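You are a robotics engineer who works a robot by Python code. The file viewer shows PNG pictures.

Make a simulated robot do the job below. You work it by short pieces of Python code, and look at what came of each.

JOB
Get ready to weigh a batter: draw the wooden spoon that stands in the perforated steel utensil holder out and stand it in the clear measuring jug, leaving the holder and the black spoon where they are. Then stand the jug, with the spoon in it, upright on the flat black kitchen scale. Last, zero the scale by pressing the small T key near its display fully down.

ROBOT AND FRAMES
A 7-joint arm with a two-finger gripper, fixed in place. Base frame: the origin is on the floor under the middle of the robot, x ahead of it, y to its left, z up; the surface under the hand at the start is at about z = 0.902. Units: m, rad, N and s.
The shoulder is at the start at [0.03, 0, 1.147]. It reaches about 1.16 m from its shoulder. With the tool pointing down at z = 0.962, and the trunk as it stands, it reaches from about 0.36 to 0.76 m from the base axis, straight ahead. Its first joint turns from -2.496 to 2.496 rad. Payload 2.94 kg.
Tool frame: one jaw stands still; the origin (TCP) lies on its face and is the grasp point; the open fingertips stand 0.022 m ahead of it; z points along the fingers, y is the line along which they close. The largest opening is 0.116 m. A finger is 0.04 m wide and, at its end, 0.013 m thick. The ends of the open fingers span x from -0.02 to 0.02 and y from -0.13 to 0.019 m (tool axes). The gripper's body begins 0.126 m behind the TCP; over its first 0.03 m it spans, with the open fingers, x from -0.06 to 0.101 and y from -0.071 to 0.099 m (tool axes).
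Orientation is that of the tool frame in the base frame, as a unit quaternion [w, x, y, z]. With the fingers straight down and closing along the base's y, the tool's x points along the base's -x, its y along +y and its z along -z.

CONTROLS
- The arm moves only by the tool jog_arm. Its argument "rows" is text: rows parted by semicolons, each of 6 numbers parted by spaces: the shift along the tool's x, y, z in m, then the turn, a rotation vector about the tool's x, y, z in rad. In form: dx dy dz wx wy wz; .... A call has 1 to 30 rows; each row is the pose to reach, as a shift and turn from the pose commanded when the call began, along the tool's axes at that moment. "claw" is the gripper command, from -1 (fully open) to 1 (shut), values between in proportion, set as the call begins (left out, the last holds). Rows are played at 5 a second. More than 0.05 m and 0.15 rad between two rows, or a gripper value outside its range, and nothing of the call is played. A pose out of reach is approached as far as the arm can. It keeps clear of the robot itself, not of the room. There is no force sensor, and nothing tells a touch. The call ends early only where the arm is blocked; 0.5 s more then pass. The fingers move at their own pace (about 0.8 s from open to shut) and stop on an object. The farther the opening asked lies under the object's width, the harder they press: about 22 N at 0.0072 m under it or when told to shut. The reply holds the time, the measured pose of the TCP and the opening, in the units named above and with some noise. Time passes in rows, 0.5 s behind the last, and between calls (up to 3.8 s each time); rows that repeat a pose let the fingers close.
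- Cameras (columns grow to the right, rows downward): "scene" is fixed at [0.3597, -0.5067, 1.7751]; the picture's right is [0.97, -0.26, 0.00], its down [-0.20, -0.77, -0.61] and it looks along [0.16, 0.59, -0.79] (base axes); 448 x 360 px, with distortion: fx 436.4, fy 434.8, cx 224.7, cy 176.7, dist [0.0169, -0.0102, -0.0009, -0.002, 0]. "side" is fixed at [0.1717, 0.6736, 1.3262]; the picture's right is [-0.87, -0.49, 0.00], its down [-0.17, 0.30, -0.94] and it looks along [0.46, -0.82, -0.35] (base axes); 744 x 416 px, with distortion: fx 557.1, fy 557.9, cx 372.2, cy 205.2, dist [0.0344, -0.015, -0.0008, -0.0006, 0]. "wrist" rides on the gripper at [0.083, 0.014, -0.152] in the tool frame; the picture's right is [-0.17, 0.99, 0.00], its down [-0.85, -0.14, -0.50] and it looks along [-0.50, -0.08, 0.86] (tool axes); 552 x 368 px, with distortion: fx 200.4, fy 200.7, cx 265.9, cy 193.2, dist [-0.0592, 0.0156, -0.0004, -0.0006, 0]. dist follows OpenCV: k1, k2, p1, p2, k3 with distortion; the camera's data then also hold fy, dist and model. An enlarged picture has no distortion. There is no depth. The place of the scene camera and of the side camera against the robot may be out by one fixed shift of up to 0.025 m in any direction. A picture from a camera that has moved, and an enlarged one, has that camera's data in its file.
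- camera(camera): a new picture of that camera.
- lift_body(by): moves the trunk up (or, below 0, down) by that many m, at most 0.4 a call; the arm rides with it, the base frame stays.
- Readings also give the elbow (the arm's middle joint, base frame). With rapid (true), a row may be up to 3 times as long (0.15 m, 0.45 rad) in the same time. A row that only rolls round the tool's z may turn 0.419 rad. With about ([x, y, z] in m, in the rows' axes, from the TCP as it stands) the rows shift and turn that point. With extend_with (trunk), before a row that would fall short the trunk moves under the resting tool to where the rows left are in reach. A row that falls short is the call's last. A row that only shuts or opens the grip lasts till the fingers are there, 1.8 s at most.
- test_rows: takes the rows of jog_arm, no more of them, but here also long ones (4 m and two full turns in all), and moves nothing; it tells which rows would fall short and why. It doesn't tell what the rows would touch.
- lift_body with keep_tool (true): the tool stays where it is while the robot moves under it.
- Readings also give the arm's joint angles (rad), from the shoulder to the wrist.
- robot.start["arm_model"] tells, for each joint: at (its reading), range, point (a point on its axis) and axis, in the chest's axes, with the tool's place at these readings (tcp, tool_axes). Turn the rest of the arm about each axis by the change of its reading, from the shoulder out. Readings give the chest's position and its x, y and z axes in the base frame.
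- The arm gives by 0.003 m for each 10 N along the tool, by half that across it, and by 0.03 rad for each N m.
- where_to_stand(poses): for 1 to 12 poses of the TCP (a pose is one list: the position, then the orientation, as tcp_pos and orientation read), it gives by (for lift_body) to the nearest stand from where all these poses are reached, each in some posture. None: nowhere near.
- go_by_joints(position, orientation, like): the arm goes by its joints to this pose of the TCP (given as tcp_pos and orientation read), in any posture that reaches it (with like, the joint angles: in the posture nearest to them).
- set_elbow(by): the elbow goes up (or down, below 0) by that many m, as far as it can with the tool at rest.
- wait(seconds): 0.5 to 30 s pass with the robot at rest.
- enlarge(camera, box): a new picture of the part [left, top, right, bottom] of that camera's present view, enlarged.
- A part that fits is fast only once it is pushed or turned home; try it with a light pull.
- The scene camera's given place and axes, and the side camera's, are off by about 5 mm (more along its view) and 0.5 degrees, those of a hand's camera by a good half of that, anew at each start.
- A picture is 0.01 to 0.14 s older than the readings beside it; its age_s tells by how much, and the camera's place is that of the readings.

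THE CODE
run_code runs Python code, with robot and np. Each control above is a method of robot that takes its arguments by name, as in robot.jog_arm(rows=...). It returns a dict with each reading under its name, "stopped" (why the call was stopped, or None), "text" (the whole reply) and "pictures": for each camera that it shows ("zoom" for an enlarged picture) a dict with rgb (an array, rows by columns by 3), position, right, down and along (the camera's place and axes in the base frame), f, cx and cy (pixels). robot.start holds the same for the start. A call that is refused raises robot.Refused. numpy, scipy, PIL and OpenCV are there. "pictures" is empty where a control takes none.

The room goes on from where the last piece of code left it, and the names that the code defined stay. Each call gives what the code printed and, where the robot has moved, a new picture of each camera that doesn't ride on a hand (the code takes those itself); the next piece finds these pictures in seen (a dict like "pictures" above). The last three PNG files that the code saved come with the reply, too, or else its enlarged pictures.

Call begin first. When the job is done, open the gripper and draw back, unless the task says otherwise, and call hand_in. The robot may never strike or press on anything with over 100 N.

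Request:
begin()

```text
The code runs in /workdir/runs/start0.
t: 0.0
tcp_pos: [0.5016, 0.0081, 1.2214]
orientation: [-0.001, 0.0, 1.0, 0.001]
opening: 0.1159
joint angles: [-0.211, 0.112, 0.185, 0.384, -0.367, 0.422, 0.197]
elbow: [0.3013, -0.0321, 1.6318]
trunk travel left (down, up): [-0.325, 0.165]
chest position: [0.001, -0.0003, 1.2303]
chest axes: [[1.0, 0.0004, -0.0015], [-0.0004, 1.0, 0.0001], [0.0015, -0.0001, 1.0]]
at 0 s; pictures: scene, side
```

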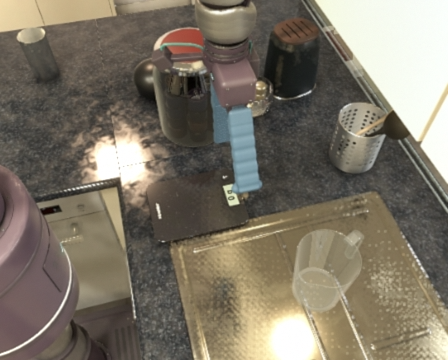

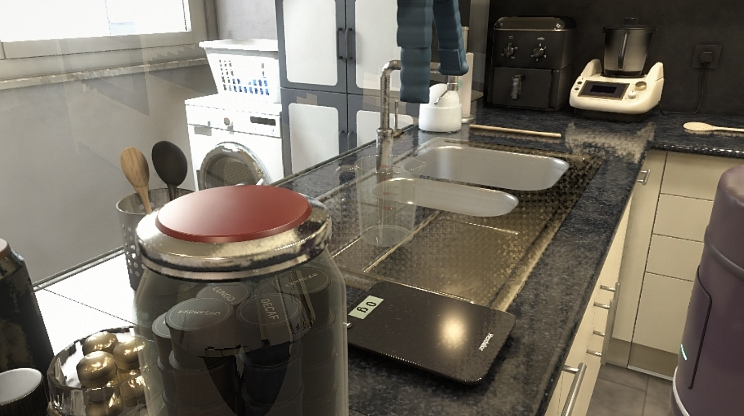

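```python
import numpy as np, cv2
from PIL import Image
print({k:v for k,v in robot.start.items() if k not in('pictures','text')})
def save(p,n): Image.fromarray(p['rgb']).save(n)
w=robot.camera(camera='wrist'); print(w['text']); p=w['pictures']['wrist']; print({k:v for k,v in p.items() if k!='rgb'}); save(p,'w.png')
z=robot.enlarge(camera='scene',box=[310,80,430,190]); save(z['pictures']['zoom'],'z1.png');print({k:v for k,v in z['pictures']['zoom'].items() if k!='rgb'})
z=robot.enlarge(camera='scene',box=[270,210,390,320]); save(z['pictures']['zoom'],'z2.png')
```

```text
{'stopped': None, 't': 0.0, 'tcp_pos': [0.5016, 0.0081, 1.2214], 'orientation': [-0.001, 0.0, 1.0, 0.001], 'opening': 0.1159, 'joint angles': [-0.211, 0.112, 0.185, 0.384, -0.367, 0.422, 0.197], 'elbow': [0.3013, -0.0321, 1.6318], 'trunk travel left (down, up)': [-0.325, 0.165], 'chest position': [0.001, -0.0003, 1.2303], 'chest axes': [[1.0, 0.0004, -0.0015], [-0.0004, 1.0, 0.0001], [0.0015, -0.0001, 1.0]], 'arm_model': {'at': [-0.21101, 0.11188, 0.18553, 0.38415, -0.36704, 0.4222, 0.19775], 'range': [[-2.46091, 2.46091], [-0.41888, 0.64577], [-0.62832, 0.62832], [-0.29671, 0.64577], [-2.86234, 2.86234], [-0.68068, 0.68068], [-3.00197, 3.00197]], 'point': [[0.0282, 0.0001, -0.084], [0.0501, 0.0048, 0.1353], [0.0961, 0.0019, 0.263], [0.299, -0.0318, 0.4019], [0.3628, -0.019, 0.3817], [0.4974, 0.0079, 0.2562], [0.4976, 0.0079, 0.1962]], 'axis': [[0.0015, -0.0001, -1.0], [-0.6281, 2.9335, -0.0012], [1.8476, 0.3954, -0.6557], [-0.3156, 3.7452, 1.3689], [0.9361, 0.1876, -0.2976], [-0.5901, 2.9414, -0.0014], [0.0022, 0.0, -1.0]], 'slides': [False, False, False, False, False, False, False], 'tcp': [0.498, 0.0079, -0.0068], 'tool_axes': [[-1.0, -0.0002, -0.0022], [-0.0002, 1.0, 0.0], [0.0022, 0.0, -1.0]]}}
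taken
{'position': array([0.4192, 0.0235, 1.3746]), 'right': array([1.641e-01, 9.865e-01, 2.000e-04]), 'down': array([ 0.8528, -0.142 ,  0.5025]), 'along': array([ 0.4957, -0.0823, -0.8646]), 'f': 200.4, 'cx': 265.9, 'cy': 193.2, 'fy': 200.7, 'dist': array([-0.0592,  0.0156, -0.0004, -0.0006,  0.    ]), 'model': 'radial', 'age_s': 0.049}
{'position': array([ 0.3597, -0.5067,  1.7751]), 'right': array([ 0.9662, -0.2579,  0.    ]), 'down': array([-0.2042, -0.765 , -0.6108]), 'along': array([ 0.1575,  0.5902, -0.7918]), 'f': 1416.9, 'cx': -247.8, 'cy': 314.6, 'age_s': 0.044}
at 0 s; pictures: w.png, z1.png, z2.png
```

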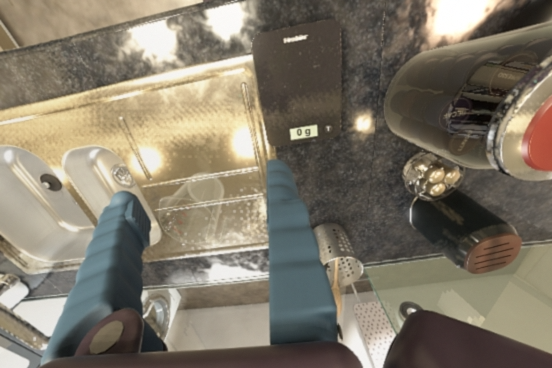

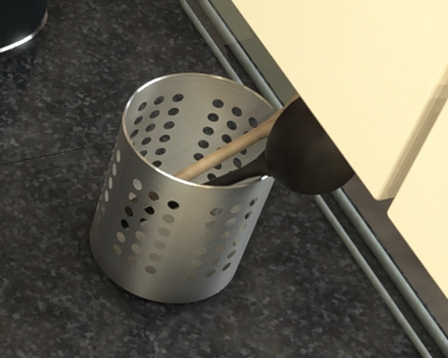

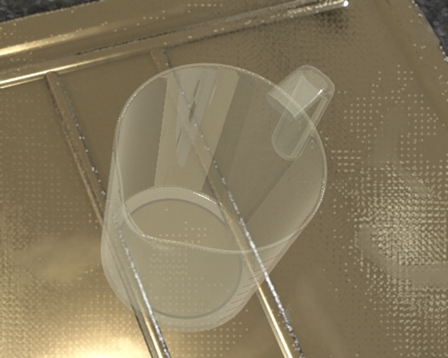

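```python
z=robot.enlarge(camera='side',box=[90,120,240,300]); save(z['pictures']['zoom'],'z1.png'); zs1=z['pictures']['zoom']
z=robot.enlarge(camera='side',box=[320,130,470,280]); save(z['pictures']['zoom'],'z2.png'); zs2=z['pictures']['zoom']
z=robot.enlarge(camera='scene',box=[135,150,275,260]); save(z['pictures']['zoom'],'z3.png'); zs3=z['pictures']['zoom']
for q in (zs1,zs2,zs3): print(q['rgb'].shape,{k:v for k,v in q.items() if k!='rgb'})
print(robot.start['pictures'].keys())
print({k:v for k,v in robot.start['pictures']['side'].items() if k!='rgb'})
```

```text
(417, 744, 3) {'position': array([0.1717, 0.6736, 1.3262]), 'right': array([-0.8734, -0.487 ,  0.    ]), 'down': array([-0.1684,  0.302 , -0.9383]), 'along': array([ 0.457 , -0.8195, -0.3458]), 'f': 1296.3, 'cx': 850.8, 'cy': 197.1, 'age_s': 0.028}
(417, 744, 3) {'position': array([0.1717, 0.6736, 1.3262]), 'right': array([-0.8734, -0.487 ,  0.    ]), 'down': array([-0.1684,  0.302 , -0.9383]), 'along': array([ 0.457 , -0.8195, -0.3458]), 'f': 1551.2, 'cx': 308.4, 'cy': 208.8, 'age_s': 0.028}
(358, 448, 3) {'position': array([ 0.3597, -0.5067,  1.7751]), 'right': array([ 0.9662, -0.2579,  0.    ]), 'down': array([-0.2042, -0.765 , -0.6108]), 'along': array([ 0.1575,  0.5902, -0.7918]), 'f': 1397.8, 'cx': 286.5, 'cy': 88.1, 'age_s': 0.044}
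dict_keys(['scene', 'wrist', 'side'])
{'position': array([0.1717, 0.6736, 1.3262]), 'right': array([-0.8734, -0.487 ,  0.    ]), 'down': array([-0.1684,  0.302 , -0.9383]), 'along': array([ 0.457 , -0.8195, -0.3458]), 'f': 557.1, 'cx': 372.2, 'cy': 205.2, 'fy': 557.9, 'dist': array([ 0.0344, -0.015 , -0.0008, -0.0006,  0.    ]), 'model': 'radial', 'age_s': 0.028}
at 0 s; pictures: z1.png, z2.png, z3.png
```

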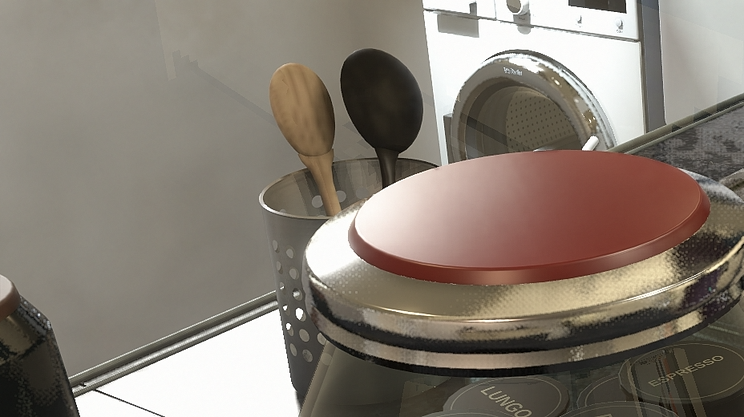

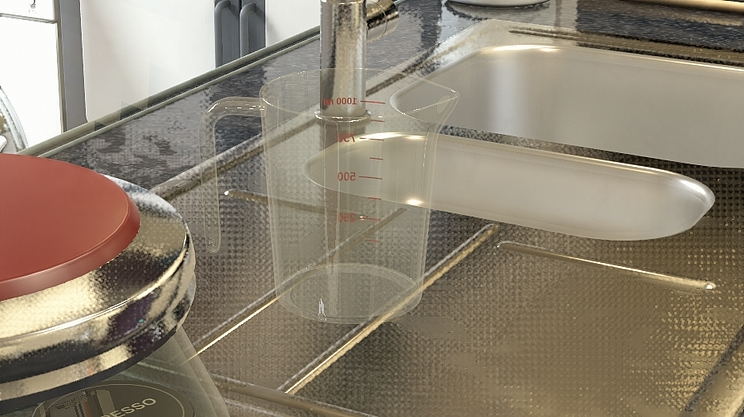

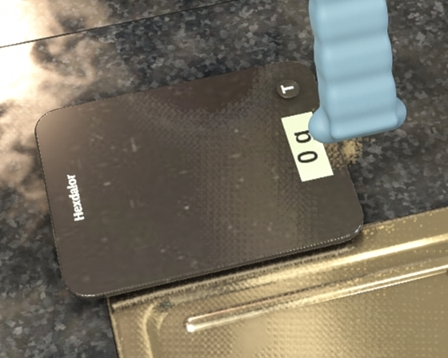

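```python
from scipy.spatial.transform import Rotation as Rot
def Kd(p):
    K=np.array([[p['f'],0,p['cx']],[0,p.get('fy',p['f']),p['cy']],[0,0,1.]])
    d=np.array(p.get('dist',np.zeros(5)),float)
    return K,d
def Rc(p): return np.array([p['right'],p['down'],p['along']]).T
def ray(p,u,v):
    K,d=Kd(p); n=cv2.undistortPointsIter(np.array([[[u,v]]],float),K,d,None,None,(3,50,1e-9))[0,0]
    r=Rc(p)@np.array([n[0],n[1],1]); return np.array(p['position'],float),r/np.linalg.norm(r)
def onz(p,u,v,z):
    o,r=ray(p,u,v); return o+r*(z-o[2])/r[2]
def proj(p,X):
    X=np.atleast_2d(np.array(X,float)); K,d=Kd(p)
    c=(X-np.array(p['position']))@Rc(p)
    return cv2.projectPoints(c,np.zeros(3),np.zeros(3),K,d)[0][:,0]
def tri(*obs):
    A=np.zeros((3,3));b=np.zeros(3);rs=[]
    for p,u,v in obs:
        o,r=ray(p,u,v);M=np.eye(3)-np.outer(r,r);A+=M;b+=M@o;rs.append((o,M))
    X=np.linalg.solve(A,b); return X,[round(float(np.linalg.norm(M@(X-o))),4) for o,M in rs]
np.set_printoptions(precision=4,suppress=True)
S0=robot.start['pictures']['scene'];D0=robot.start['pictures']['side'];W0=p
print('T key scene/wrist',tri((zs3,288,89),(W0,328,128)))
print('disp',tri((zs3,307,147),(W0,303,132),(D0,366,307)))
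print('logo',tri((zs3,76,197),(W0,295,39),(D0,486,342)))
for z in (0.902,0.92):
  print(z,[onz(zs3,u,v,z) for u,v in [(35,115),(70,297),(363,235),(310,58),(288,89)]])
print('jug base',tri((S0,317,288),(zs2,350,292),(W0,205,190)))
print('jug top',tri((S0,329,253),(zs2,355,92)))
print('holder top',tri((S0,362,119),(zs1,352,188)))
print('holder base',onz(S0,353,157,0.902))
print('black head',tri((S0,396,124),(zs1,380,98)))
```

```text
T key scene/wrist (array([0.54  , 0.1508, 0.8932]), [0.0039, 0.0039])
disp (array([0.528 , 0.0788, 0.9189]), [0.0051, 0.0131, 0.0128])
logo (array([0.3528, 0.0802, 0.9165]), [0.0047, 0.0127, 0.0138])
0.902 [array([0.3377, 0.169 , 0.902 ]), array([0.3373, 0.0033, 0.902 ]), array([ 0.5524, -0.0011,  0.902 ]), array([0.5595, 0.1687, 0.902 ]), array([0.5343, 0.1429, 0.902 ])]
0.92 [array([0.3381, 0.1551, 0.92  ]), array([ 0.3377, -0.0072,  0.92  ]), array([ 0.5484, -0.0115,  0.92  ]), array([0.5553, 0.1548, 0.92  ]), array([0.5307, 0.1295, 0.92  ])]
jug base (array([ 0.6403, -0.1917,  0.9042]), [0.0048, 0.0166, 0.0151])
jug top (array([ 0.6322, -0.1948,  1.0514]), [0.0112, 0.0112])
holder top (array([0.8637, 0.1247, 1.0349]), [0.0043, 0.0043])
holder base [0.8748 0.1205 0.902 ]
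black head (array([0.9036, 0.0575, 1.0745]), [0.0034, 0.0034])
at 0 s; pictures: none, as the robot has not moved
```

```python
st={}
def upd(r):
    if 'tcp_pos' in r:
        st['p']=np.array(r['tcp_pos']);q=r['orientation'];st['R']=Rot.from_quat([q[1],q[2],q[3],q[0]]).as_matrix();st['r']=r
    return r
upd(robot.start)
def quat(R):
    q=Rot.from_matrix(R).as_quat();return [float(q[3]),float(q[0]),float(q[1]),float(q[2])]
def mkrows(wps,step=0.03,astep=0.1,p0=None,R0=None):
    p0=st['p'] if p0 is None else p0;R0=st['R'] if R0 is None else R0
    rows=[];pa,Ra=p0,R0
    for pb,Rb in wps:
        pb=np.array(pb,float); Rb=Ra if Rb is None else Rb
        rv=Rot.from_matrix(Ra.T@Rb).as_rotvec()
        n=max(1,int(np.ceil(max(np.linalg.norm(pb-pa)/step,np.linalg.norm(rv)/astep))))
        for i in range(1,n+1):
            s=i/n;pp=pa+(pb-pa)*s;RR=Ra@Rot.from_rotvec(rv*s).as_matrix()
            rows.append(np.r_[R0.T@(pp-p0),Rot.from_matrix(R0.T@RR).as_rotvec()])
        pa,Ra=pb,Rb
    return rows
def txt(rows): return '; '.join(' '.join('%.5f'%x for x in r) for r in rows)
def show(r):
    print('t',r.get('t'),'tcp',r['tcp_pos'],'z',st['R'][:,2],'y',st['R'][:,1],'open',r['opening'],'stopped',r['stopped'],'\n  q',r['joint angles'],'elbow',r['elbow'],'trunk',r['trunk travel left (down, up)'])
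def move(p,R=None,step=0.03,astep=0.1,claw=None,quiet=False):
    R=st['R'] if R is None else R
    while True:
        rows=mkrows([(p,R)],step,astep)
        kw={} if claw is None else {'claw':claw}
        r=upd(robot.jog_arm(rows=txt(rows[:30]),**kw))
        if len(rows)<=30 or r['stopped']: break
    if not quiet or r['stopped']: show(r)
    if r['stopped']: print(r['text'])
    return r
def test(wps):
    rows=mkrows(wps,10,10); r=robot.test_rows(rows=txt(rows)); print(r['text']); return r
def Rzy(z,y):
    z=np.array(z,float);z/=np.linalg.norm(z);y=np.array(y,float);y=y-z*(y@z);y/=np.linalg.norm(y);return np.array([np.cross(y,z),y,z]).T
def Rpy(pitch,yaw=0,roll=0):
    # pitch: deg from straight down towards +x; yaw about base z; roll about the tool z
    Rd=np.diag([-1.,1,-1])
    return Rot.from_euler('z',yaw,degrees=True).as_matrix()@Rot.from_euler('y',-pitch,degrees=True).as_matrix()@Rd@Rot.from_euler('z',roll,degrees=True).as_matrix()
def wr(name=None,scale=2):
    p=robot.camera(camera='wrist')['pictures']['wrist']
    if name: Image.fromarray(p['rgb']).resize((552*scale,368*scale),Image.LANCZOS).save(name)
    return p
def zoom(cam,box,name=None):
    p=robot.enlarge(camera=cam,box=[int(b) for b in box])['pictures']['zoom']
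    if name: save(p,name)
    return p
print(Rpy(40))
test([([0.52,0.0,1.22],Rpy(40))])
```

```text
[[-0.766   0.      0.6428]
 [ 0.      1.      0.    ]
 [-0.6428  0.     -0.766 ]]
every row is in reach
at 0 s; pictures: scene, side
```

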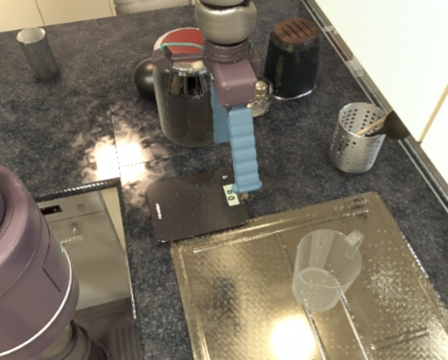

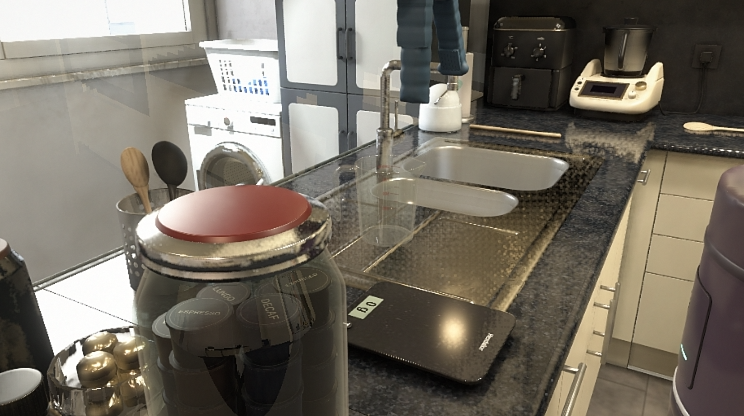

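```python
move([0.54,0.0,1.20],Rpy(40))
W1=wr('w.png')
```

```text
t 2.9 tcp [0.5398, -0.001, 1.2009] z [ 0.646   0.0007 -0.7633] y [-0.0019  1.     -0.0007] open 0.1159 stopped None 
  q [0.002, 0.014, -0.03, 0.627, -0.367, -0.04, 0.403] elbow [0.2144, 0.0065, 1.6201] trunk [-0.325, 0.165]
at 3 s; pictures: scene, side, w.png
```

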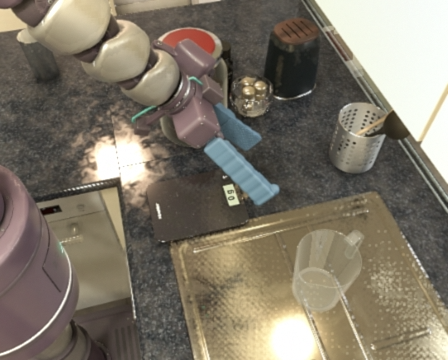

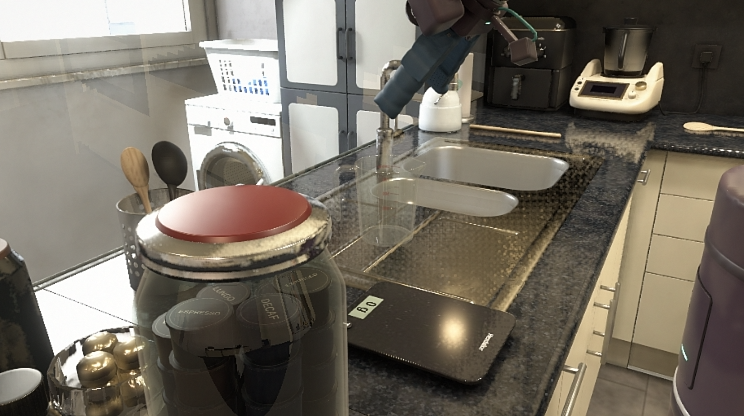

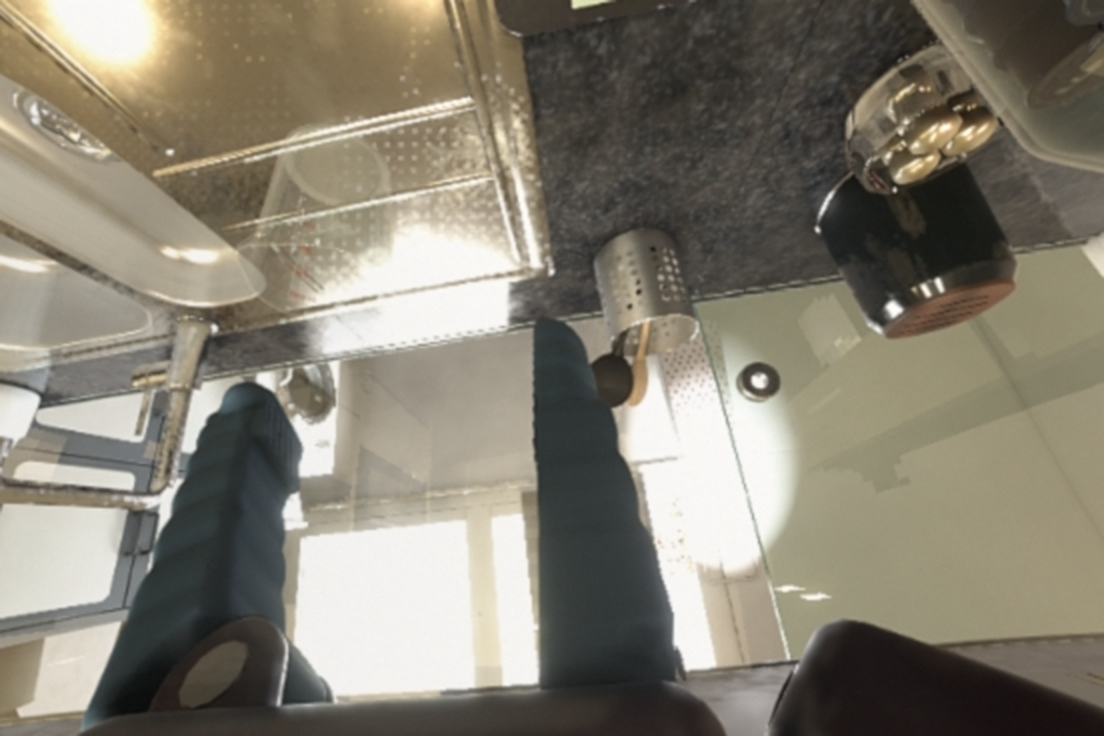

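```python
def onx(p,u,v,x):
    o,r=ray(p,u,v); return o+r*(x-o[0])/r[0]
print({k:v for k,v in W1.items() if k!='rgb'})
for u,v in [(700,300),(1080,245),(400,350),(520,325)]: print('counter back edge',onz(W1,u/2,v/2,0.902))
for u,v in [(700,670),(1000,640),(450,690)]: print('cab',onx(W1,u/2,v/2,0.96))
for u,v in [(300,0),(418,143),(448,190)]:
    print([onz(S0,u,v,z) for z in (1.35,1.4,1.45,1.5)])
Z1=zoom('wrist',[270,100,380,220],'z1.png')
Z2=zoom('wrist',[100,45,220,175],'z2.png')
```

```text
{'position': array([0.3774, 0.0135, 1.2633]), 'right': array([0.1263, 0.9866, 0.1036]), 'down': array([ 0.3289, -0.1401,  0.9339]), 'along': array([ 0.9359, -0.0839, -0.3422]), 'f': 200.4, 'cx': 265.9, 'cy': 193.2, 'fy': 200.7, 'dist': array([-0.0592,  0.0156, -0.0004, -0.0006,  0.    ]), 'model': 'radial', 'age_s': 0.029}
counter back edge [1.0384 0.2773 0.902 ]
counter back edge [1.0448 0.9502 0.902 ]
counter back edge [ 1.0537 -0.2976  0.902 ]
counter back edge [ 1.0299 -0.0542  0.902 ]
cab [0.96   0.1285 1.4466]
cab [0.96   0.4778 1.4467]
cab [ 0.96   -0.1869  1.4463]
[array([0.6774, 0.1614, 1.35  ]), array([0.64  , 0.0828, 1.4   ]), array([0.6026, 0.0042, 1.45  ]), array([ 0.5653, -0.0744,  1.5   ])]
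[array([ 0.7028, -0.2012,  1.35  ]), array([ 0.6625, -0.2372,  1.4   ]), array([ 0.6221, -0.2731,  1.45  ]), array([ 0.5818, -0.309 ,  1.5   ])]
[array([ 0.6981, -0.2787,  1.35  ]), array([ 0.6583, -0.3055,  1.4   ]), array([ 0.6185, -0.3323,  1.45  ]), array([ 0.5787, -0.3591,  1.5   ])]
at 3 s; pictures: z1.png, z2.png
```

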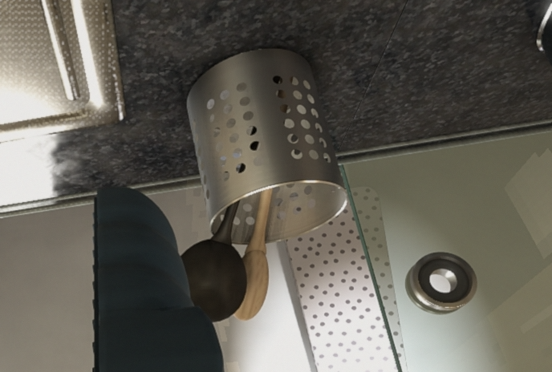

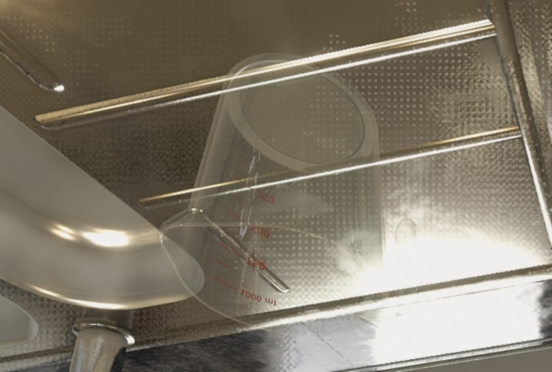

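```python
r=upd(robot.lift_body(by=-0.15,keep_tool=True)); show(r)
test([([0.66,0.08,1.19],Rpy(65))])
```

```text
t 5.5 tcp [0.5393, -0.0008, 1.2014] z [ 0.6426  0.     -0.7662] y [0. 1. 0.] open 0.1159 stopped None 
  q [-0.059, -0.047, 0.094, 0.527, -0.422, 0.168, 0.318] elbow [0.1381, -0.0316, 1.5329] trunk [-0.175, 0.315]
every row is in reach
at 6 s; pictures: scene, side
```

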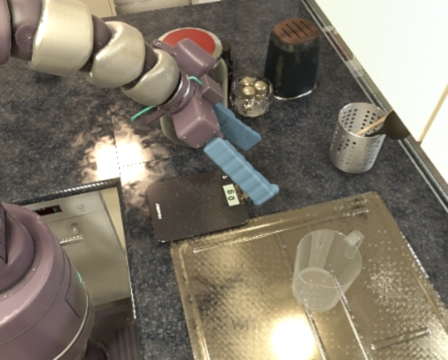

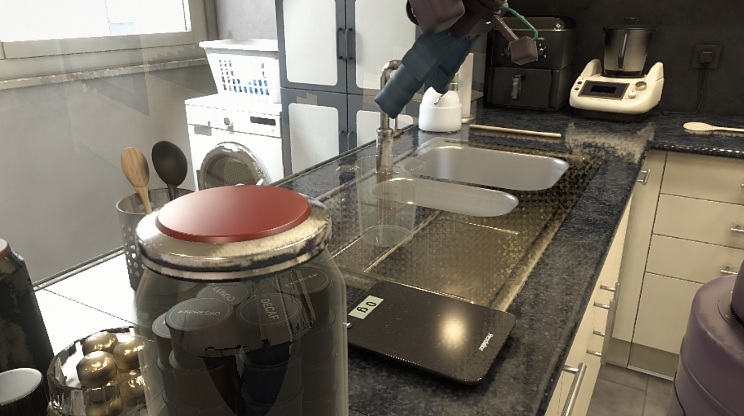

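```python
move([0.66,0.05,1.20],Rpy(68))
W2=wr('w.png')
print({k:v for k,v in W2.items() if k!='rgb'})
c=proj(W2,[0.89,0.1,1.03])[0];print(c)
Z3=zoom('wrist',[c[0]-70,c[1]-60,c[0]+70,c[1]+50],'z1.png')
```

```text
t 7.5 tcp [0.6569, 0.051, 1.199] z [ 0.9281  0.0011 -0.3723] y [-0.0017  1.     -0.0011] open 0.1159 stopped None 
  q [-0.112, 0.026, -0.25, 0.592, -0.117, -0.162, 0.618] elbow [0.2111, 0.0997, 1.4598] trunk [-0.175, 0.315]
{'position': array([0.487 , 0.0671, 1.179 ]), 'right': array([0.057 , 0.9866, 0.1528]), 'down': array([-0.1508, -0.1427,  0.9781]), 'along': array([ 0.9869, -0.0788,  0.1407]), 'f': 200.4, 'cx': 265.9, 'cy': 193.2, 'fy': 200.7, 'dist': array([-0.0592,  0.0156, -0.0004, -0.0006,  0.    ]), 'model': 'radial', 'age_s': 0.051}
[283.0521  81.8454]
at 8 s; pictures: scene, side, w.png, z1.png
```

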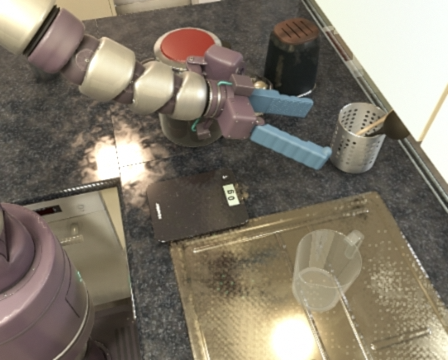

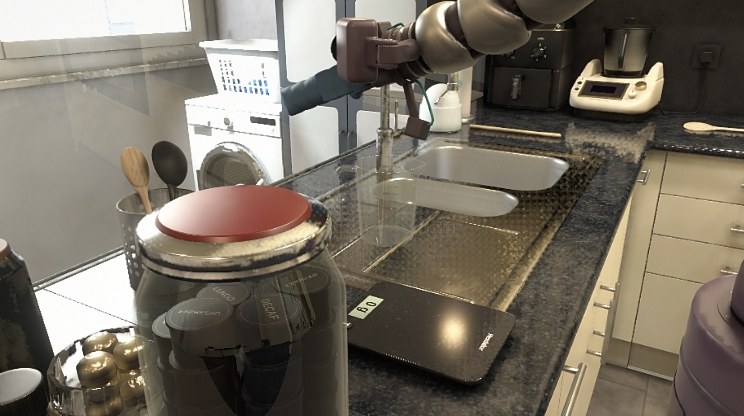

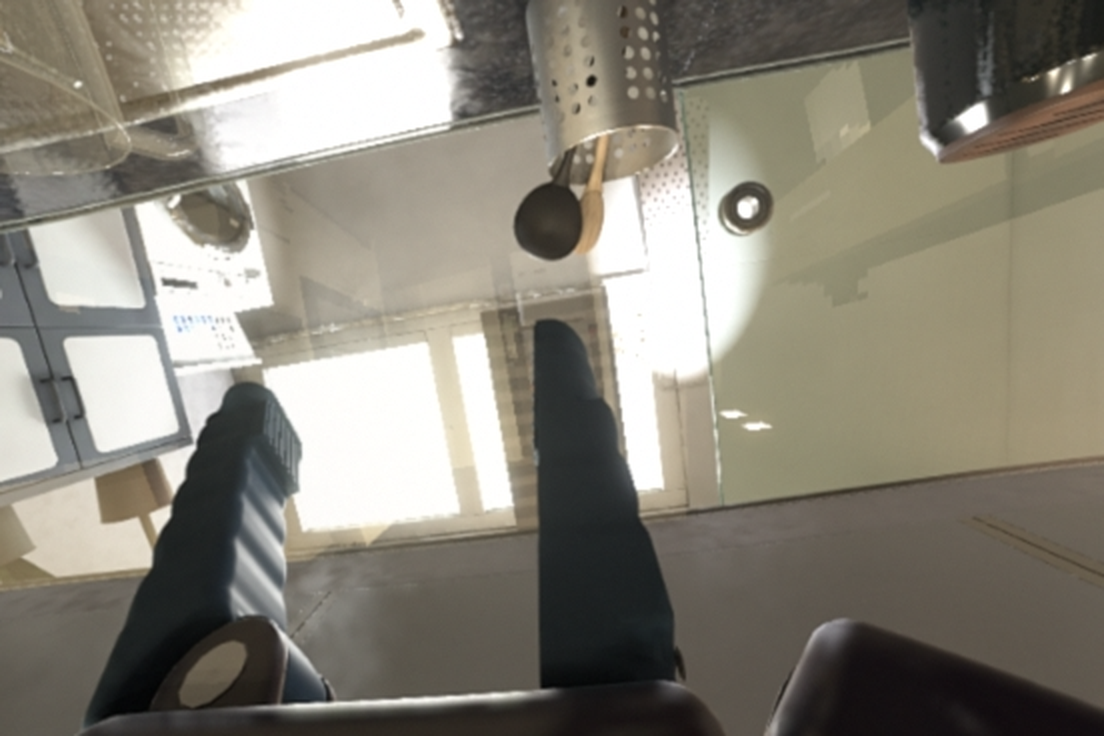

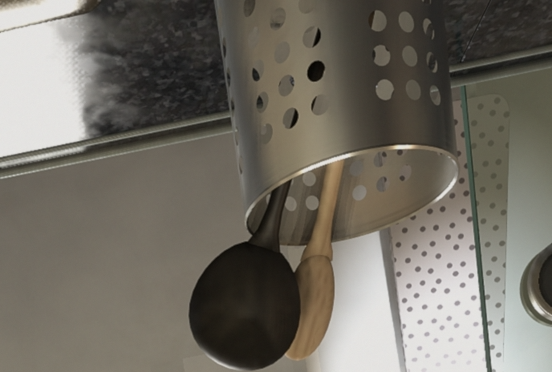

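```python
for x in (0.95,1.0,1.05,1.1):
    print(x,onx(W1,350,335,x),onx(W2,360,254,x),onx(W1,500,320,x),onx(W2,500,234,x))
print('wood head',tri((Z1,256,283),(Z3,310,305)),tri((Z1,256,283),(Z3,310,305),(zs1,302,108)))
print('wood neck',tri((Z1,258,249),(Z3,319,256)),tri((Z1,258,249),(Z3,319,256),(zs1,316,154)))
print('wood tip',tri((Z1,245,319),(Z3,296,359)),tri((Z1,245,319),(Z3,296,359),(zs1,288,64)))
print('black head',tri((Z1,213,278),(Z3,244,305)),tri((Z1,213,278),(Z3,244,305),(zs1,380,98)))
print('rim',tri((Z1,279,212),(Z3,352,195)))
print('knob',tri((W1,379.5,191),(W2,373.5,103.5)))
```

```text
0.95 [0.95   0.1266 1.4435] [0.95   0.2342 1.4258] [0.95   0.4698 1.4436] [0.95   0.5697 1.4235]
1.0 [1.     0.1364 1.4592] [1.     0.2523 1.4525] [1.     0.5097 1.4593] [1.    0.624 1.45 ]
1.05 [1.05   0.1463 1.4749] [1.05   0.2703 1.4791] [1.05   0.5495 1.4751] [1.05   0.6782 1.4764]
1.1 [1.1    0.1562 1.4906] [1.1    0.2884 1.5058] [1.1    0.5893 1.4908] [1.1    0.7325 1.5028]
wood head (array([0.9385, 0.1201, 1.0747]), [0.0007, 0.0007]) (array([0.9101, 0.1158, 1.0813]), [0.0032, 0.0006, 0.0027])
wood neck (array([0.9131, 0.125 , 1.0515]), [0.0011, 0.0011]) (array([0.8953, 0.1222, 1.055 ]), [0.0031, 0.0028, 0.0051])
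wood tip (array([0.9557, 0.1069, 1.1044]), [0.0003, 0.0003]) (array([0.933 , 0.1042, 1.1074]), [0.0031, 0.0012, 0.0036])
black head (array([0.8974, 0.0759, 1.0778]), [0.001, 0.001]) (array([0.8807, 0.0747, 1.0817]), [0.0027, 0.0005, 0.0022])
rim (array([0.8821, 0.1435, 1.0315]), [0.0011, 0.0011])
knob (array([1.0979, 0.3643, 1.0534]), [0.0011, 0.0011])
at 8 s; pictures: none, as the robot has not moved
```

```python
move([0.80,0.19,1.175],Rpy(62,-8))
W3=wr('w.png')
c=proj(W3,[0.91,0.11,1.06])[0];print(c,W3['position'])
Z4=zoom('wrist',[c[0]-75,c[1]-50,c[0]+75,c[1]+50],'z1.png')
```

```text
t 9.4 tcp [0.8005, 0.1899, 1.1762] z [ 0.8732 -0.1238 -0.4713] y [ 0.1389  0.9903 -0.0028] open 0.1159 stopped None 
  q [0.274, 0.164, -0.56, 0.253, 0.119, 0.152, 0.951] elbow [0.319, 0.1846, 1.3734] trunk [-0.175, 0.315]
[218.2376 116.1047] [0.6316 0.2283 1.1746]
at 9 s; pictures: scene, side, w.png, z1.png
```

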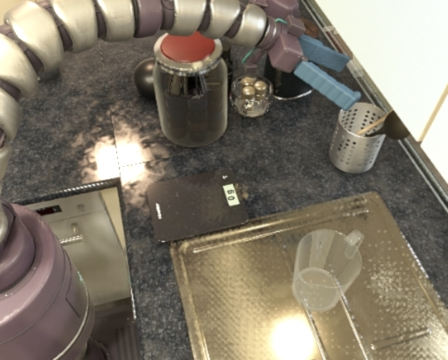

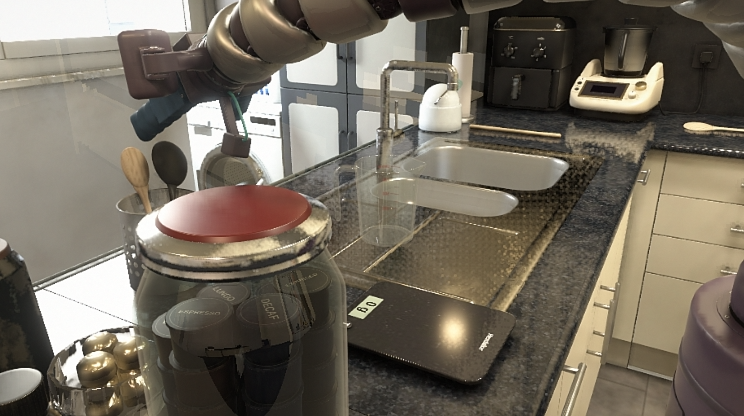

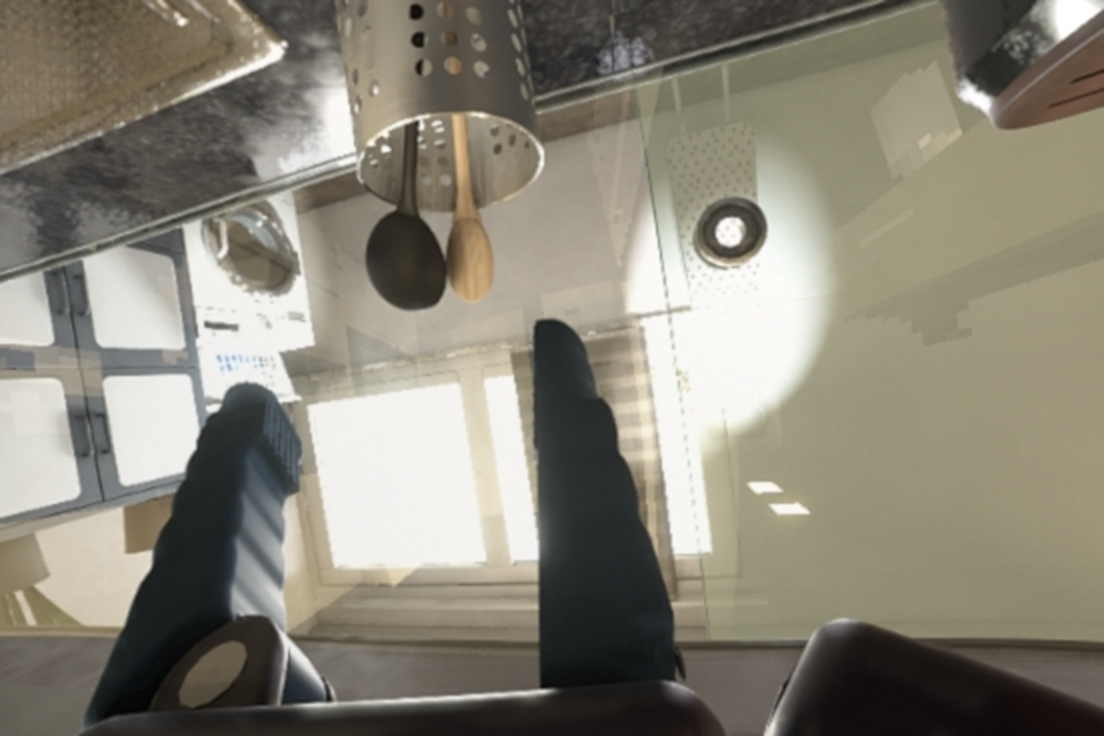

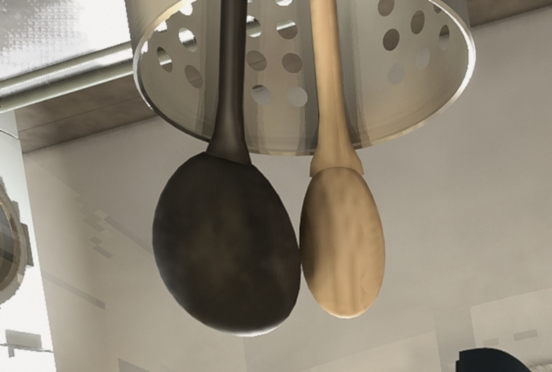

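```python
print('wood head',tri((Z1,256,283),(Z3,310,305),(Z4,342,243)))
print('wood neck',tri((Z1,258,249),(Z3,319,256),(Z4,337,170)))
print('wood tip',tri((Z1,245,319),(Z3,296,359),(Z4,345,318)))
print('black head',tri((Z1,213,278),(Z3,244,305),(Z4,227,245)))
print('black neck',tri((Z1,221,240),(Z3,265,246),(Z4,229,158)))
def plane_line(p,a,b):
    o,r1=ray(p,*a);o,r2=ray(p,*b);n=np.cross(r1,r2);return o,n/np.linalg.norm(n)
def line3(obs):
    N=[];c=[]
    for p,a,b in obs:
        o,n=plane_line(p,a,b);N.append(n);c.append(n@o)
    N=np.array(N);c=np.array(c);d=np.linalg.svd(N)[2][-1];d*=np.sign(d[2])
    X=np.linalg.lstsq(np.vstack([N,[0,0,1]]),np.r_[c,1.05],rcond=None)[0]
    return X,d,N@X-c,N@d
print('wood handle',line3([(Z1,(258,249),(265,195)),(Z3,(319,256),(333,167)),(Z4,(335,150),(324,5))]))
print('black handle',line3([(Z3,(265,246),(281,186)),(Z4,(229,140),(234,5))]))
def crop(p,box,s=4):
    im=Image.fromarray(p['rgb']).crop(box); return im.resize((im.width*s,im.height*s),Image.BICUBIC)
crop(Z4,[140,120,400,350]).save('a.png');crop(Z3,[170,210,350,372]).save('b.png');crop(Z1,[170,210,300,340],6).save('c.png')
```

```text
wood head (array([0.9438, 0.1209, 1.0737]), [0.0009, 0.001, 0.001])
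wood neck (array([0.9306, 0.128 , 1.0462]), [0.0022, 0.0008, 0.0014])
wood tip (array([0.9674, 0.1084, 1.1024]), [0.0013, 0.0004, 0.0011])
black head (array([0.9178, 0.0774, 1.0722]), [0.0018, 0.0019, 0.0011])
black neck (array([0.9038, 0.0919, 1.0426]), [0.0024, 0.0015, 0.0012])
wood handle (array([0.9336, 0.1268, 1.05  ]), array([ 0.4646, -0.236 ,  0.8535]), array([ 0.0007, -0.0008,  0.0001]), array([-0.0014,  0.0015, -0.0001]))
black handle (array([0.9044, 0.0901, 1.05  ]), array([ 0.3747, -0.4046,  0.8342]), array([ 0., -0.]), array([-0., -0.]))
at 9 s; pictures: a.png, b.png, c.png
```

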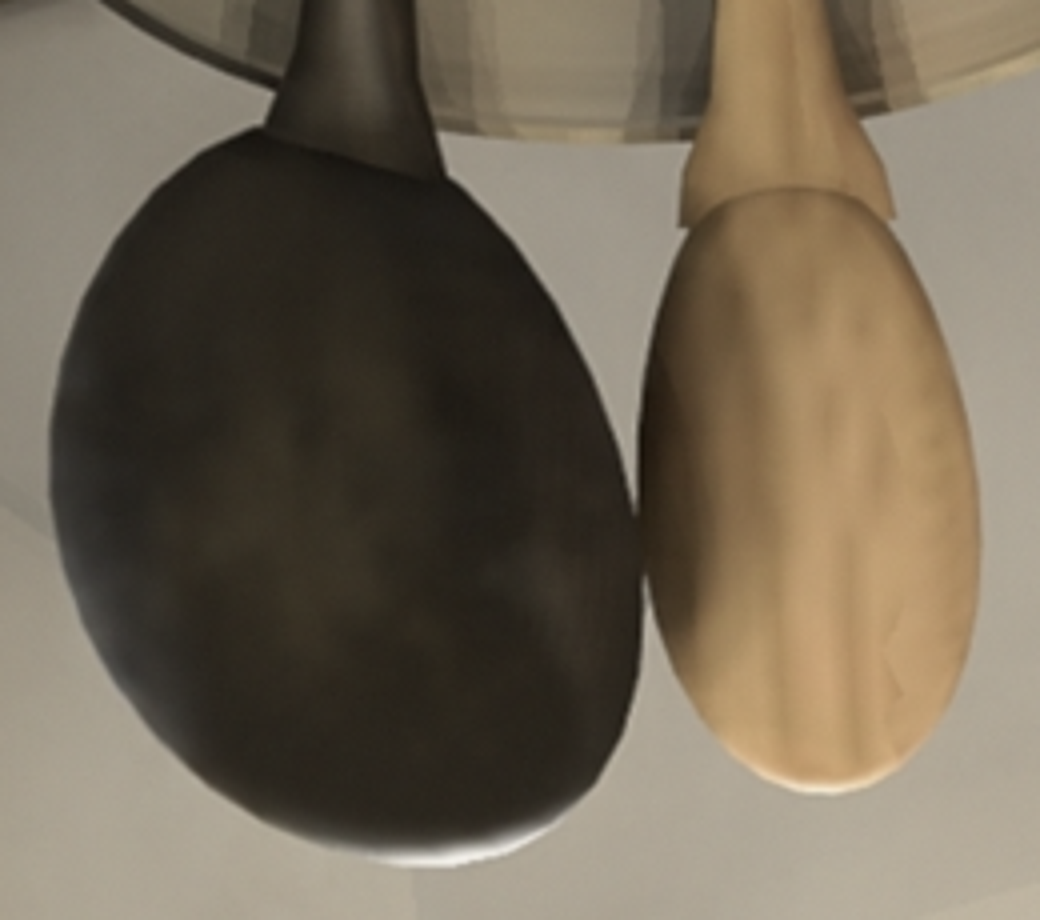

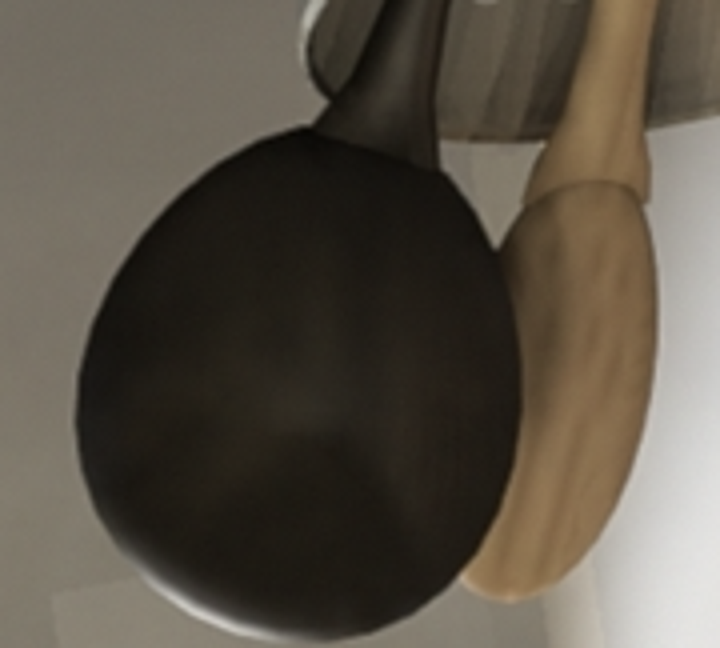

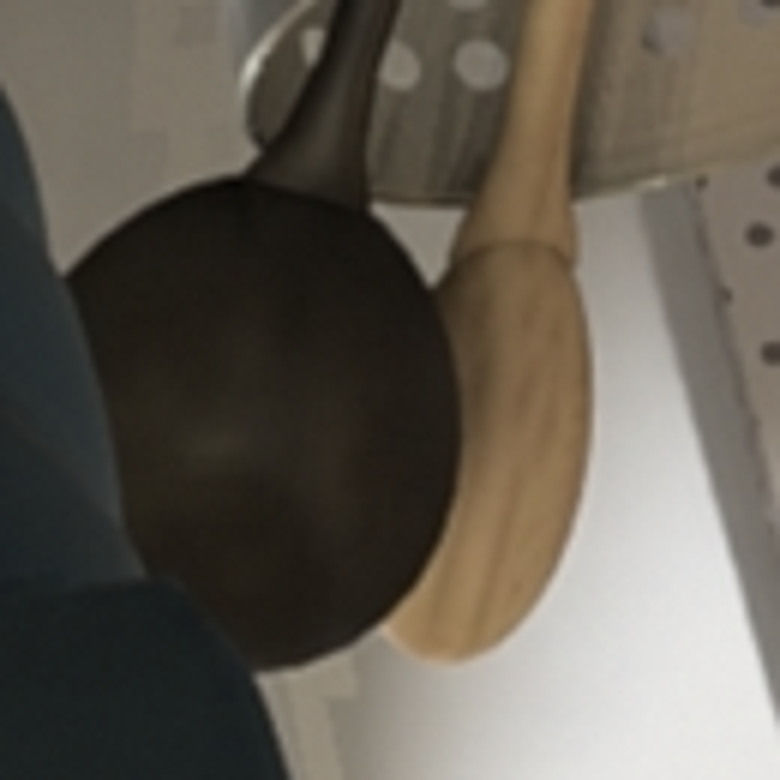

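```python
from scipy.optimize import least_squares
def un(pts,o,s): return [(o[0]+(u+.5)/s-.5,o[1]+(v+.5)/s-.5) for u,v in pts]
wood=[(Z4,un([(682,228),(655,320),(640,420),(638,520),(650,610),(690,700),(750,770),(820,796),(890,772),(945,700),(975,600),(981,520),(968,420),(938,310),(895,222),(800,186),(740,197),(860,197)],(140,120),4)),
(Z3,un([(500,250),(525,207),(590,180),(640,200),(657,300),(650,400),(620,490),(570,570),(510,602),(465,582)],(170,210),4)),
(Z1,un([(437,290),(455,262),(520,240),(575,270),(593,370),(587,480),(555,570),(505,640),(450,662),(400,645),(385,628)],(170,210),6))]
black=[(Z4,un([(262,127),(170,185),(95,280),(55,400),(52,500),(85,620),(170,740),(290,830),(420,867),(520,848),(600,770),(640,660),(640,530),(605,400),(540,275),(445,178)],(140,120),4)),
(Z3,un([(312,127),(220,165),(130,250),(85,350),(78,440),(115,540),(200,615),(300,642),(400,622),(470,565),(515,470),(521,370),(498,255),(440,170)],(170,210),4)),
(Z1,un([(245,177),(150,210),(70,272),(270,670),(360,640),(425,570),(458,470),(455,350),(420,260),(368,208)],(170,210),6))]
def ell_res(x,obs):
    c=x[:3];R=Rot.from_rotvec(x[3:6]).as_matrix();a=x[6:9];res=[]
    for p,pts in obs:
        for u,v in pts:
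            o,r=ray(p,u,v);o2=R.T@(o-c)/a;r2=R.T@r/a;r2/=np.linalg.norm(r2)
            q=o2-r2*(o2@r2);d=np.linalg.norm(q);n=q/d
            res.append((d-1)/np.linalg.norm(n/a))
    return np.array(res)
def fitell(obs,c,ax,a,ang):
    R0=Rzy(ax,[np.cos(ang),np.sin(ang),0])
    f=least_squares(ell_res,np.r_[c,Rot.from_matrix(R0).as_rotvec(),a],args=(obs,),x_scale=[.01]*3+[.3]*3+[.01]*3)
    R=Rot.from_rotvec(f.x[3:6]).as_matrix()
    print('c',f.x[:3],'a',f.x[6:],'w',R[:,0],'n',R[:,1],'ax',R[:,2],'rms',np.sqrt(np.mean(f.fun**2)).round(5));return f.x
for ang in (1.2,2.0,2.6): xw=fitell(wood,[0.944,0.121,1.074],[0.46,-0.236,0.85],[0.024,0.008,0.035],ang)
for ang in (2.6,3.4): xb=fitell(black,[0.918,0.077,1.072],[0.37,-0.4,0.83],[0.03,0.008,0.04],ang)
crop(zs1,[255,40,435,220],5).save('a.png')
```

```text
c [0.9528 0.1177 1.073 ] a [-0.0202  0.0001  0.0362] w [0.3946 0.917  0.059 ] n [-0.7645  0.292   0.5747] ax [ 0.5098 -0.2718  0.8162] rms 0.00083
c [0.9528 0.1177 1.073 ] a [0.0202 0.     0.0362] w [0.3946 0.9169 0.0589] n [-0.7645  0.2921  0.5746] ax [ 0.5097 -0.2718  0.8163] rms 0.00083
c [0.9528 0.1177 1.073 ] a [-0.0001 -0.0202  0.0362] w [-0.7644  0.292   0.5748] n [-0.3946 -0.917  -0.0588] ax [ 0.5099 -0.2718  0.8161] rms 0.00083
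c [0.9207 0.0755 1.0743] a [ 0.0354 -0.0001  0.0396] w [0.0627 0.919  0.3892] n [-0.9055 -0.1116  0.4094] ax [ 0.4196 -0.3782  0.8252] rms 0.00099
c [0.9207 0.0755 1.0743] a [ 0.0354 -0.      0.0396] w [0.0627 0.919  0.3893] n [-0.9055 -0.1115  0.4093] ax [ 0.4196 -0.3782  0.8252] rms 0.00099
at 9 s; pictures: a.png
```

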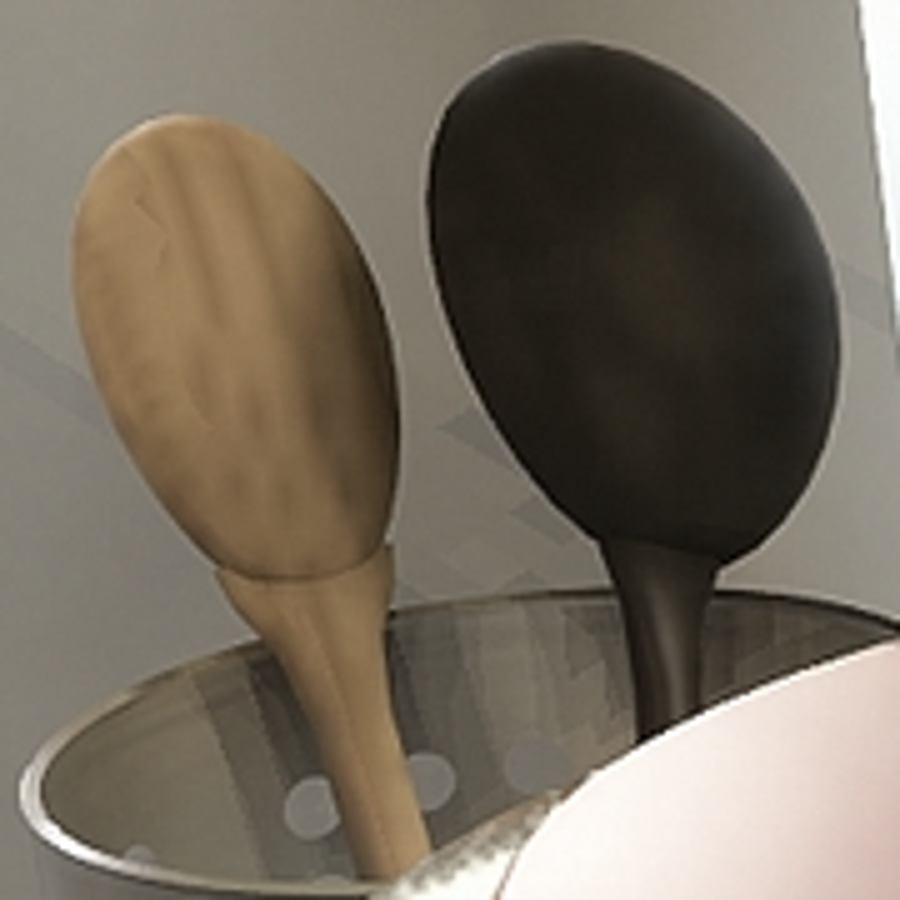

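```python
def grip(c,n=3):
    r=upd(robot.jog_arm(rows='; '.join(['0 0 0 0 0 0']*n),claw=c)); print('opening',r['opening'],r['stopped']); return r
grip(0.6,5)
W4=wr('w.png')
zs4=zoom('side',[105,20,265,180],'z1.png')
for pitch in (30,35,40,45,50):
  for yaw in (0,-15,-30):
    z=Rpy(pitch,yaw)[:,2]; R=Rzy(z,-np.cross(z,[0.4646,-0.236,0.8535]))
    r=robot.where_to_stand(poses=[[0.90,0.14,1.015]+quat(R)])
    print(pitch,yaw,r['text'][:150])
```

```text
opening 0.0229 None
30 0 by: 0.2
30 -15 by: None
30 -30 by: None
35 0 by: 0.2
35 -15 by: 0.2
35 -30 by: None
40 0 by: 0.2
40 -15 by: 0.2
40 -30 by: None
45 0 by: 0.1
45 -15 by: 0.2
45 -30 by: 0.2
50 0 by: 0.0
50 -15 by: 0.1
50 -30 by: 0.1
at 12 s; pictures: scene, side, w.png, z1.png
```

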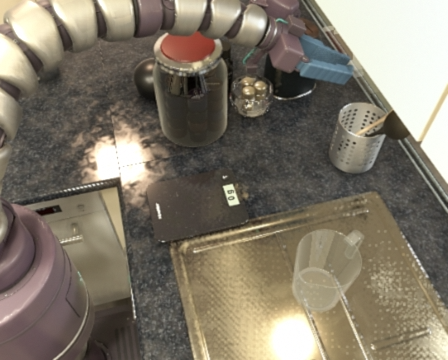

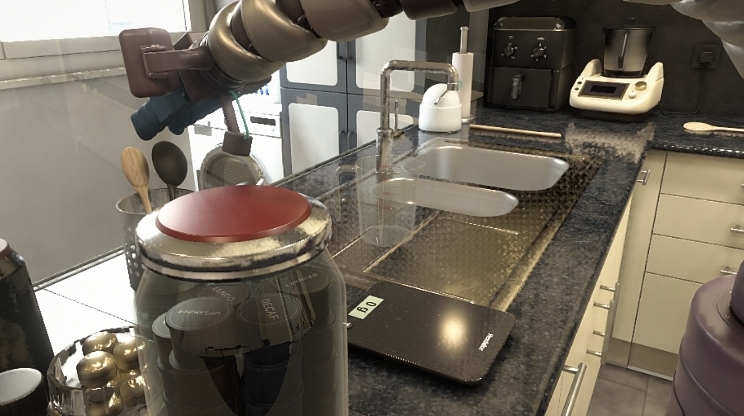

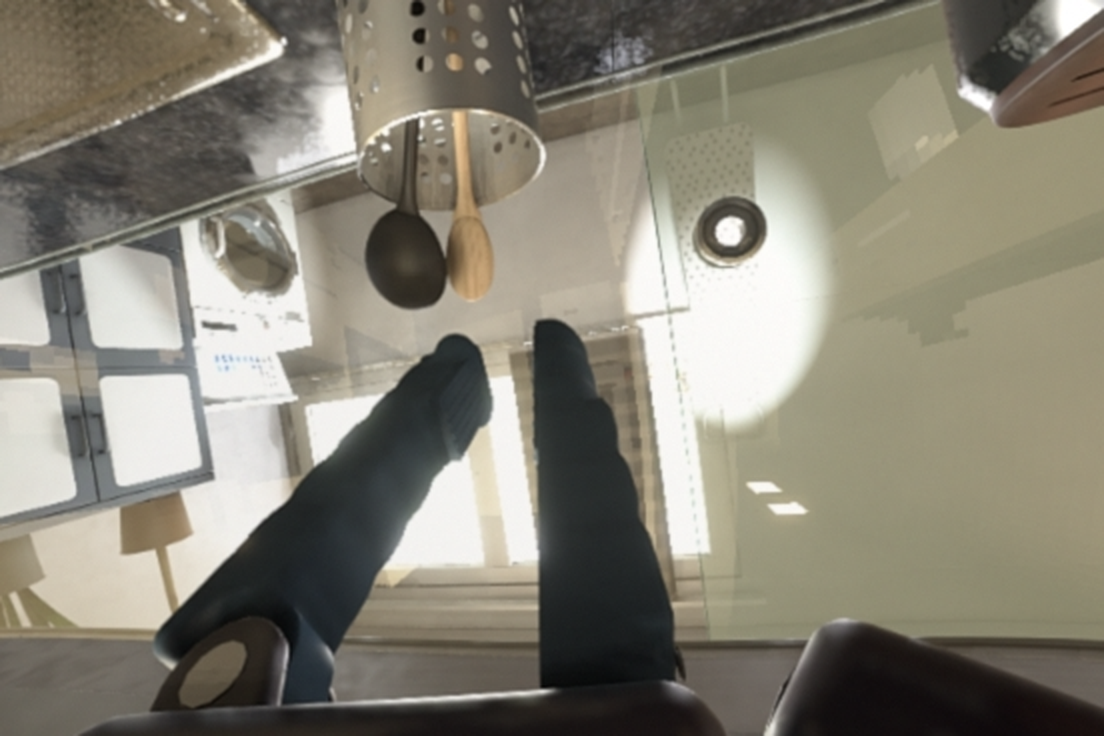

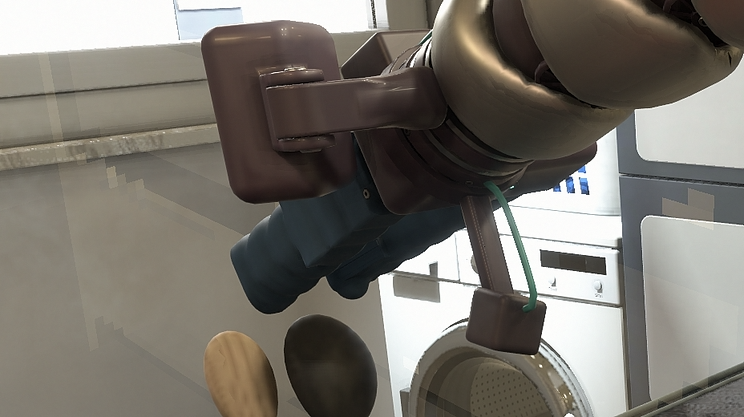

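```python
def totool(p,u,v,x,P=None,R=None):
    P=st['p'] if P is None else P;R=st['R'] if R is None else R
    o,r=ray(p,u,v);o=R.T@(o-P);r=R.T@r;return o+r*(x-o[0])/r[0]
print('moving outer');
for u,v in [(455,335),(438,345),(410,368),(380,402),(325,462),(265,527),(210,580),(157,635)]: print(totool(W4,u/2,v/2,0.02))
print('moving inner near edge')
for u,v in [(475,348),(435,405)]: print(totool(W4,u/2,v/2,0.02))
print('moving inner far edge')
for u,v in [(492,410),(460,460),(435,465),(385,565),(335,650)]: print(totool(W4,u/2,v/2,-0.02))
print('fixed')
for u,v in [(536,322),(560,320),(585,345),(600,398),(618,450),(640,510),(660,580),(675,640),(540,500),(540,680)]: print(totool(W4,u/2,v/2,0.02))
Z5=zoom('wrist',[168,35,285,113],'z1.png')
crop(Z3,[230,130,470,260],4).save('a.png')
crop(Z1,[195,165,360,255],6).save('b.png')
```

```text
moving outer
[ 0.02   -0.0302  0.009 ]
[ 0.02   -0.0362  0.0007]
[ 0.02   -0.0435 -0.0179]
[ 0.02   -0.0478 -0.0411]
[ 0.02   -0.054  -0.0704]
[ 0.02   -0.0589 -0.0924]
[ 0.02   -0.0634 -0.1057]
[ 0.02   -0.0662 -0.1166]
moving inner near edge
[ 0.02   -0.0189 -0.0085]
[ 0.02   -0.0269 -0.0481]
moving inner far edge
[-0.02   -0.0221  0.0069]
[-0.02   -0.0325 -0.0275]
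[-0.02   -0.043  -0.0287]
[-0.02   -0.0497 -0.0749]
[-0.02   -0.0558 -0.1004]
fixed
[0.02   0.0059 0.0093]
[0.02   0.0162 0.0074]
[ 0.02    0.0237 -0.0208]
[ 0.02    0.0239 -0.0571]
[ 0.02    0.0248 -0.0804]
[ 0.02    0.0258 -0.099 ]
[ 0.02    0.0257 -0.1142]
[ 0.02    0.0254 -0.1238]
[ 0.02    0.006  -0.0932]
[ 0.02    0.0055 -0.1275]
at 12 s; pictures: z1.png, a.png, b.png
```

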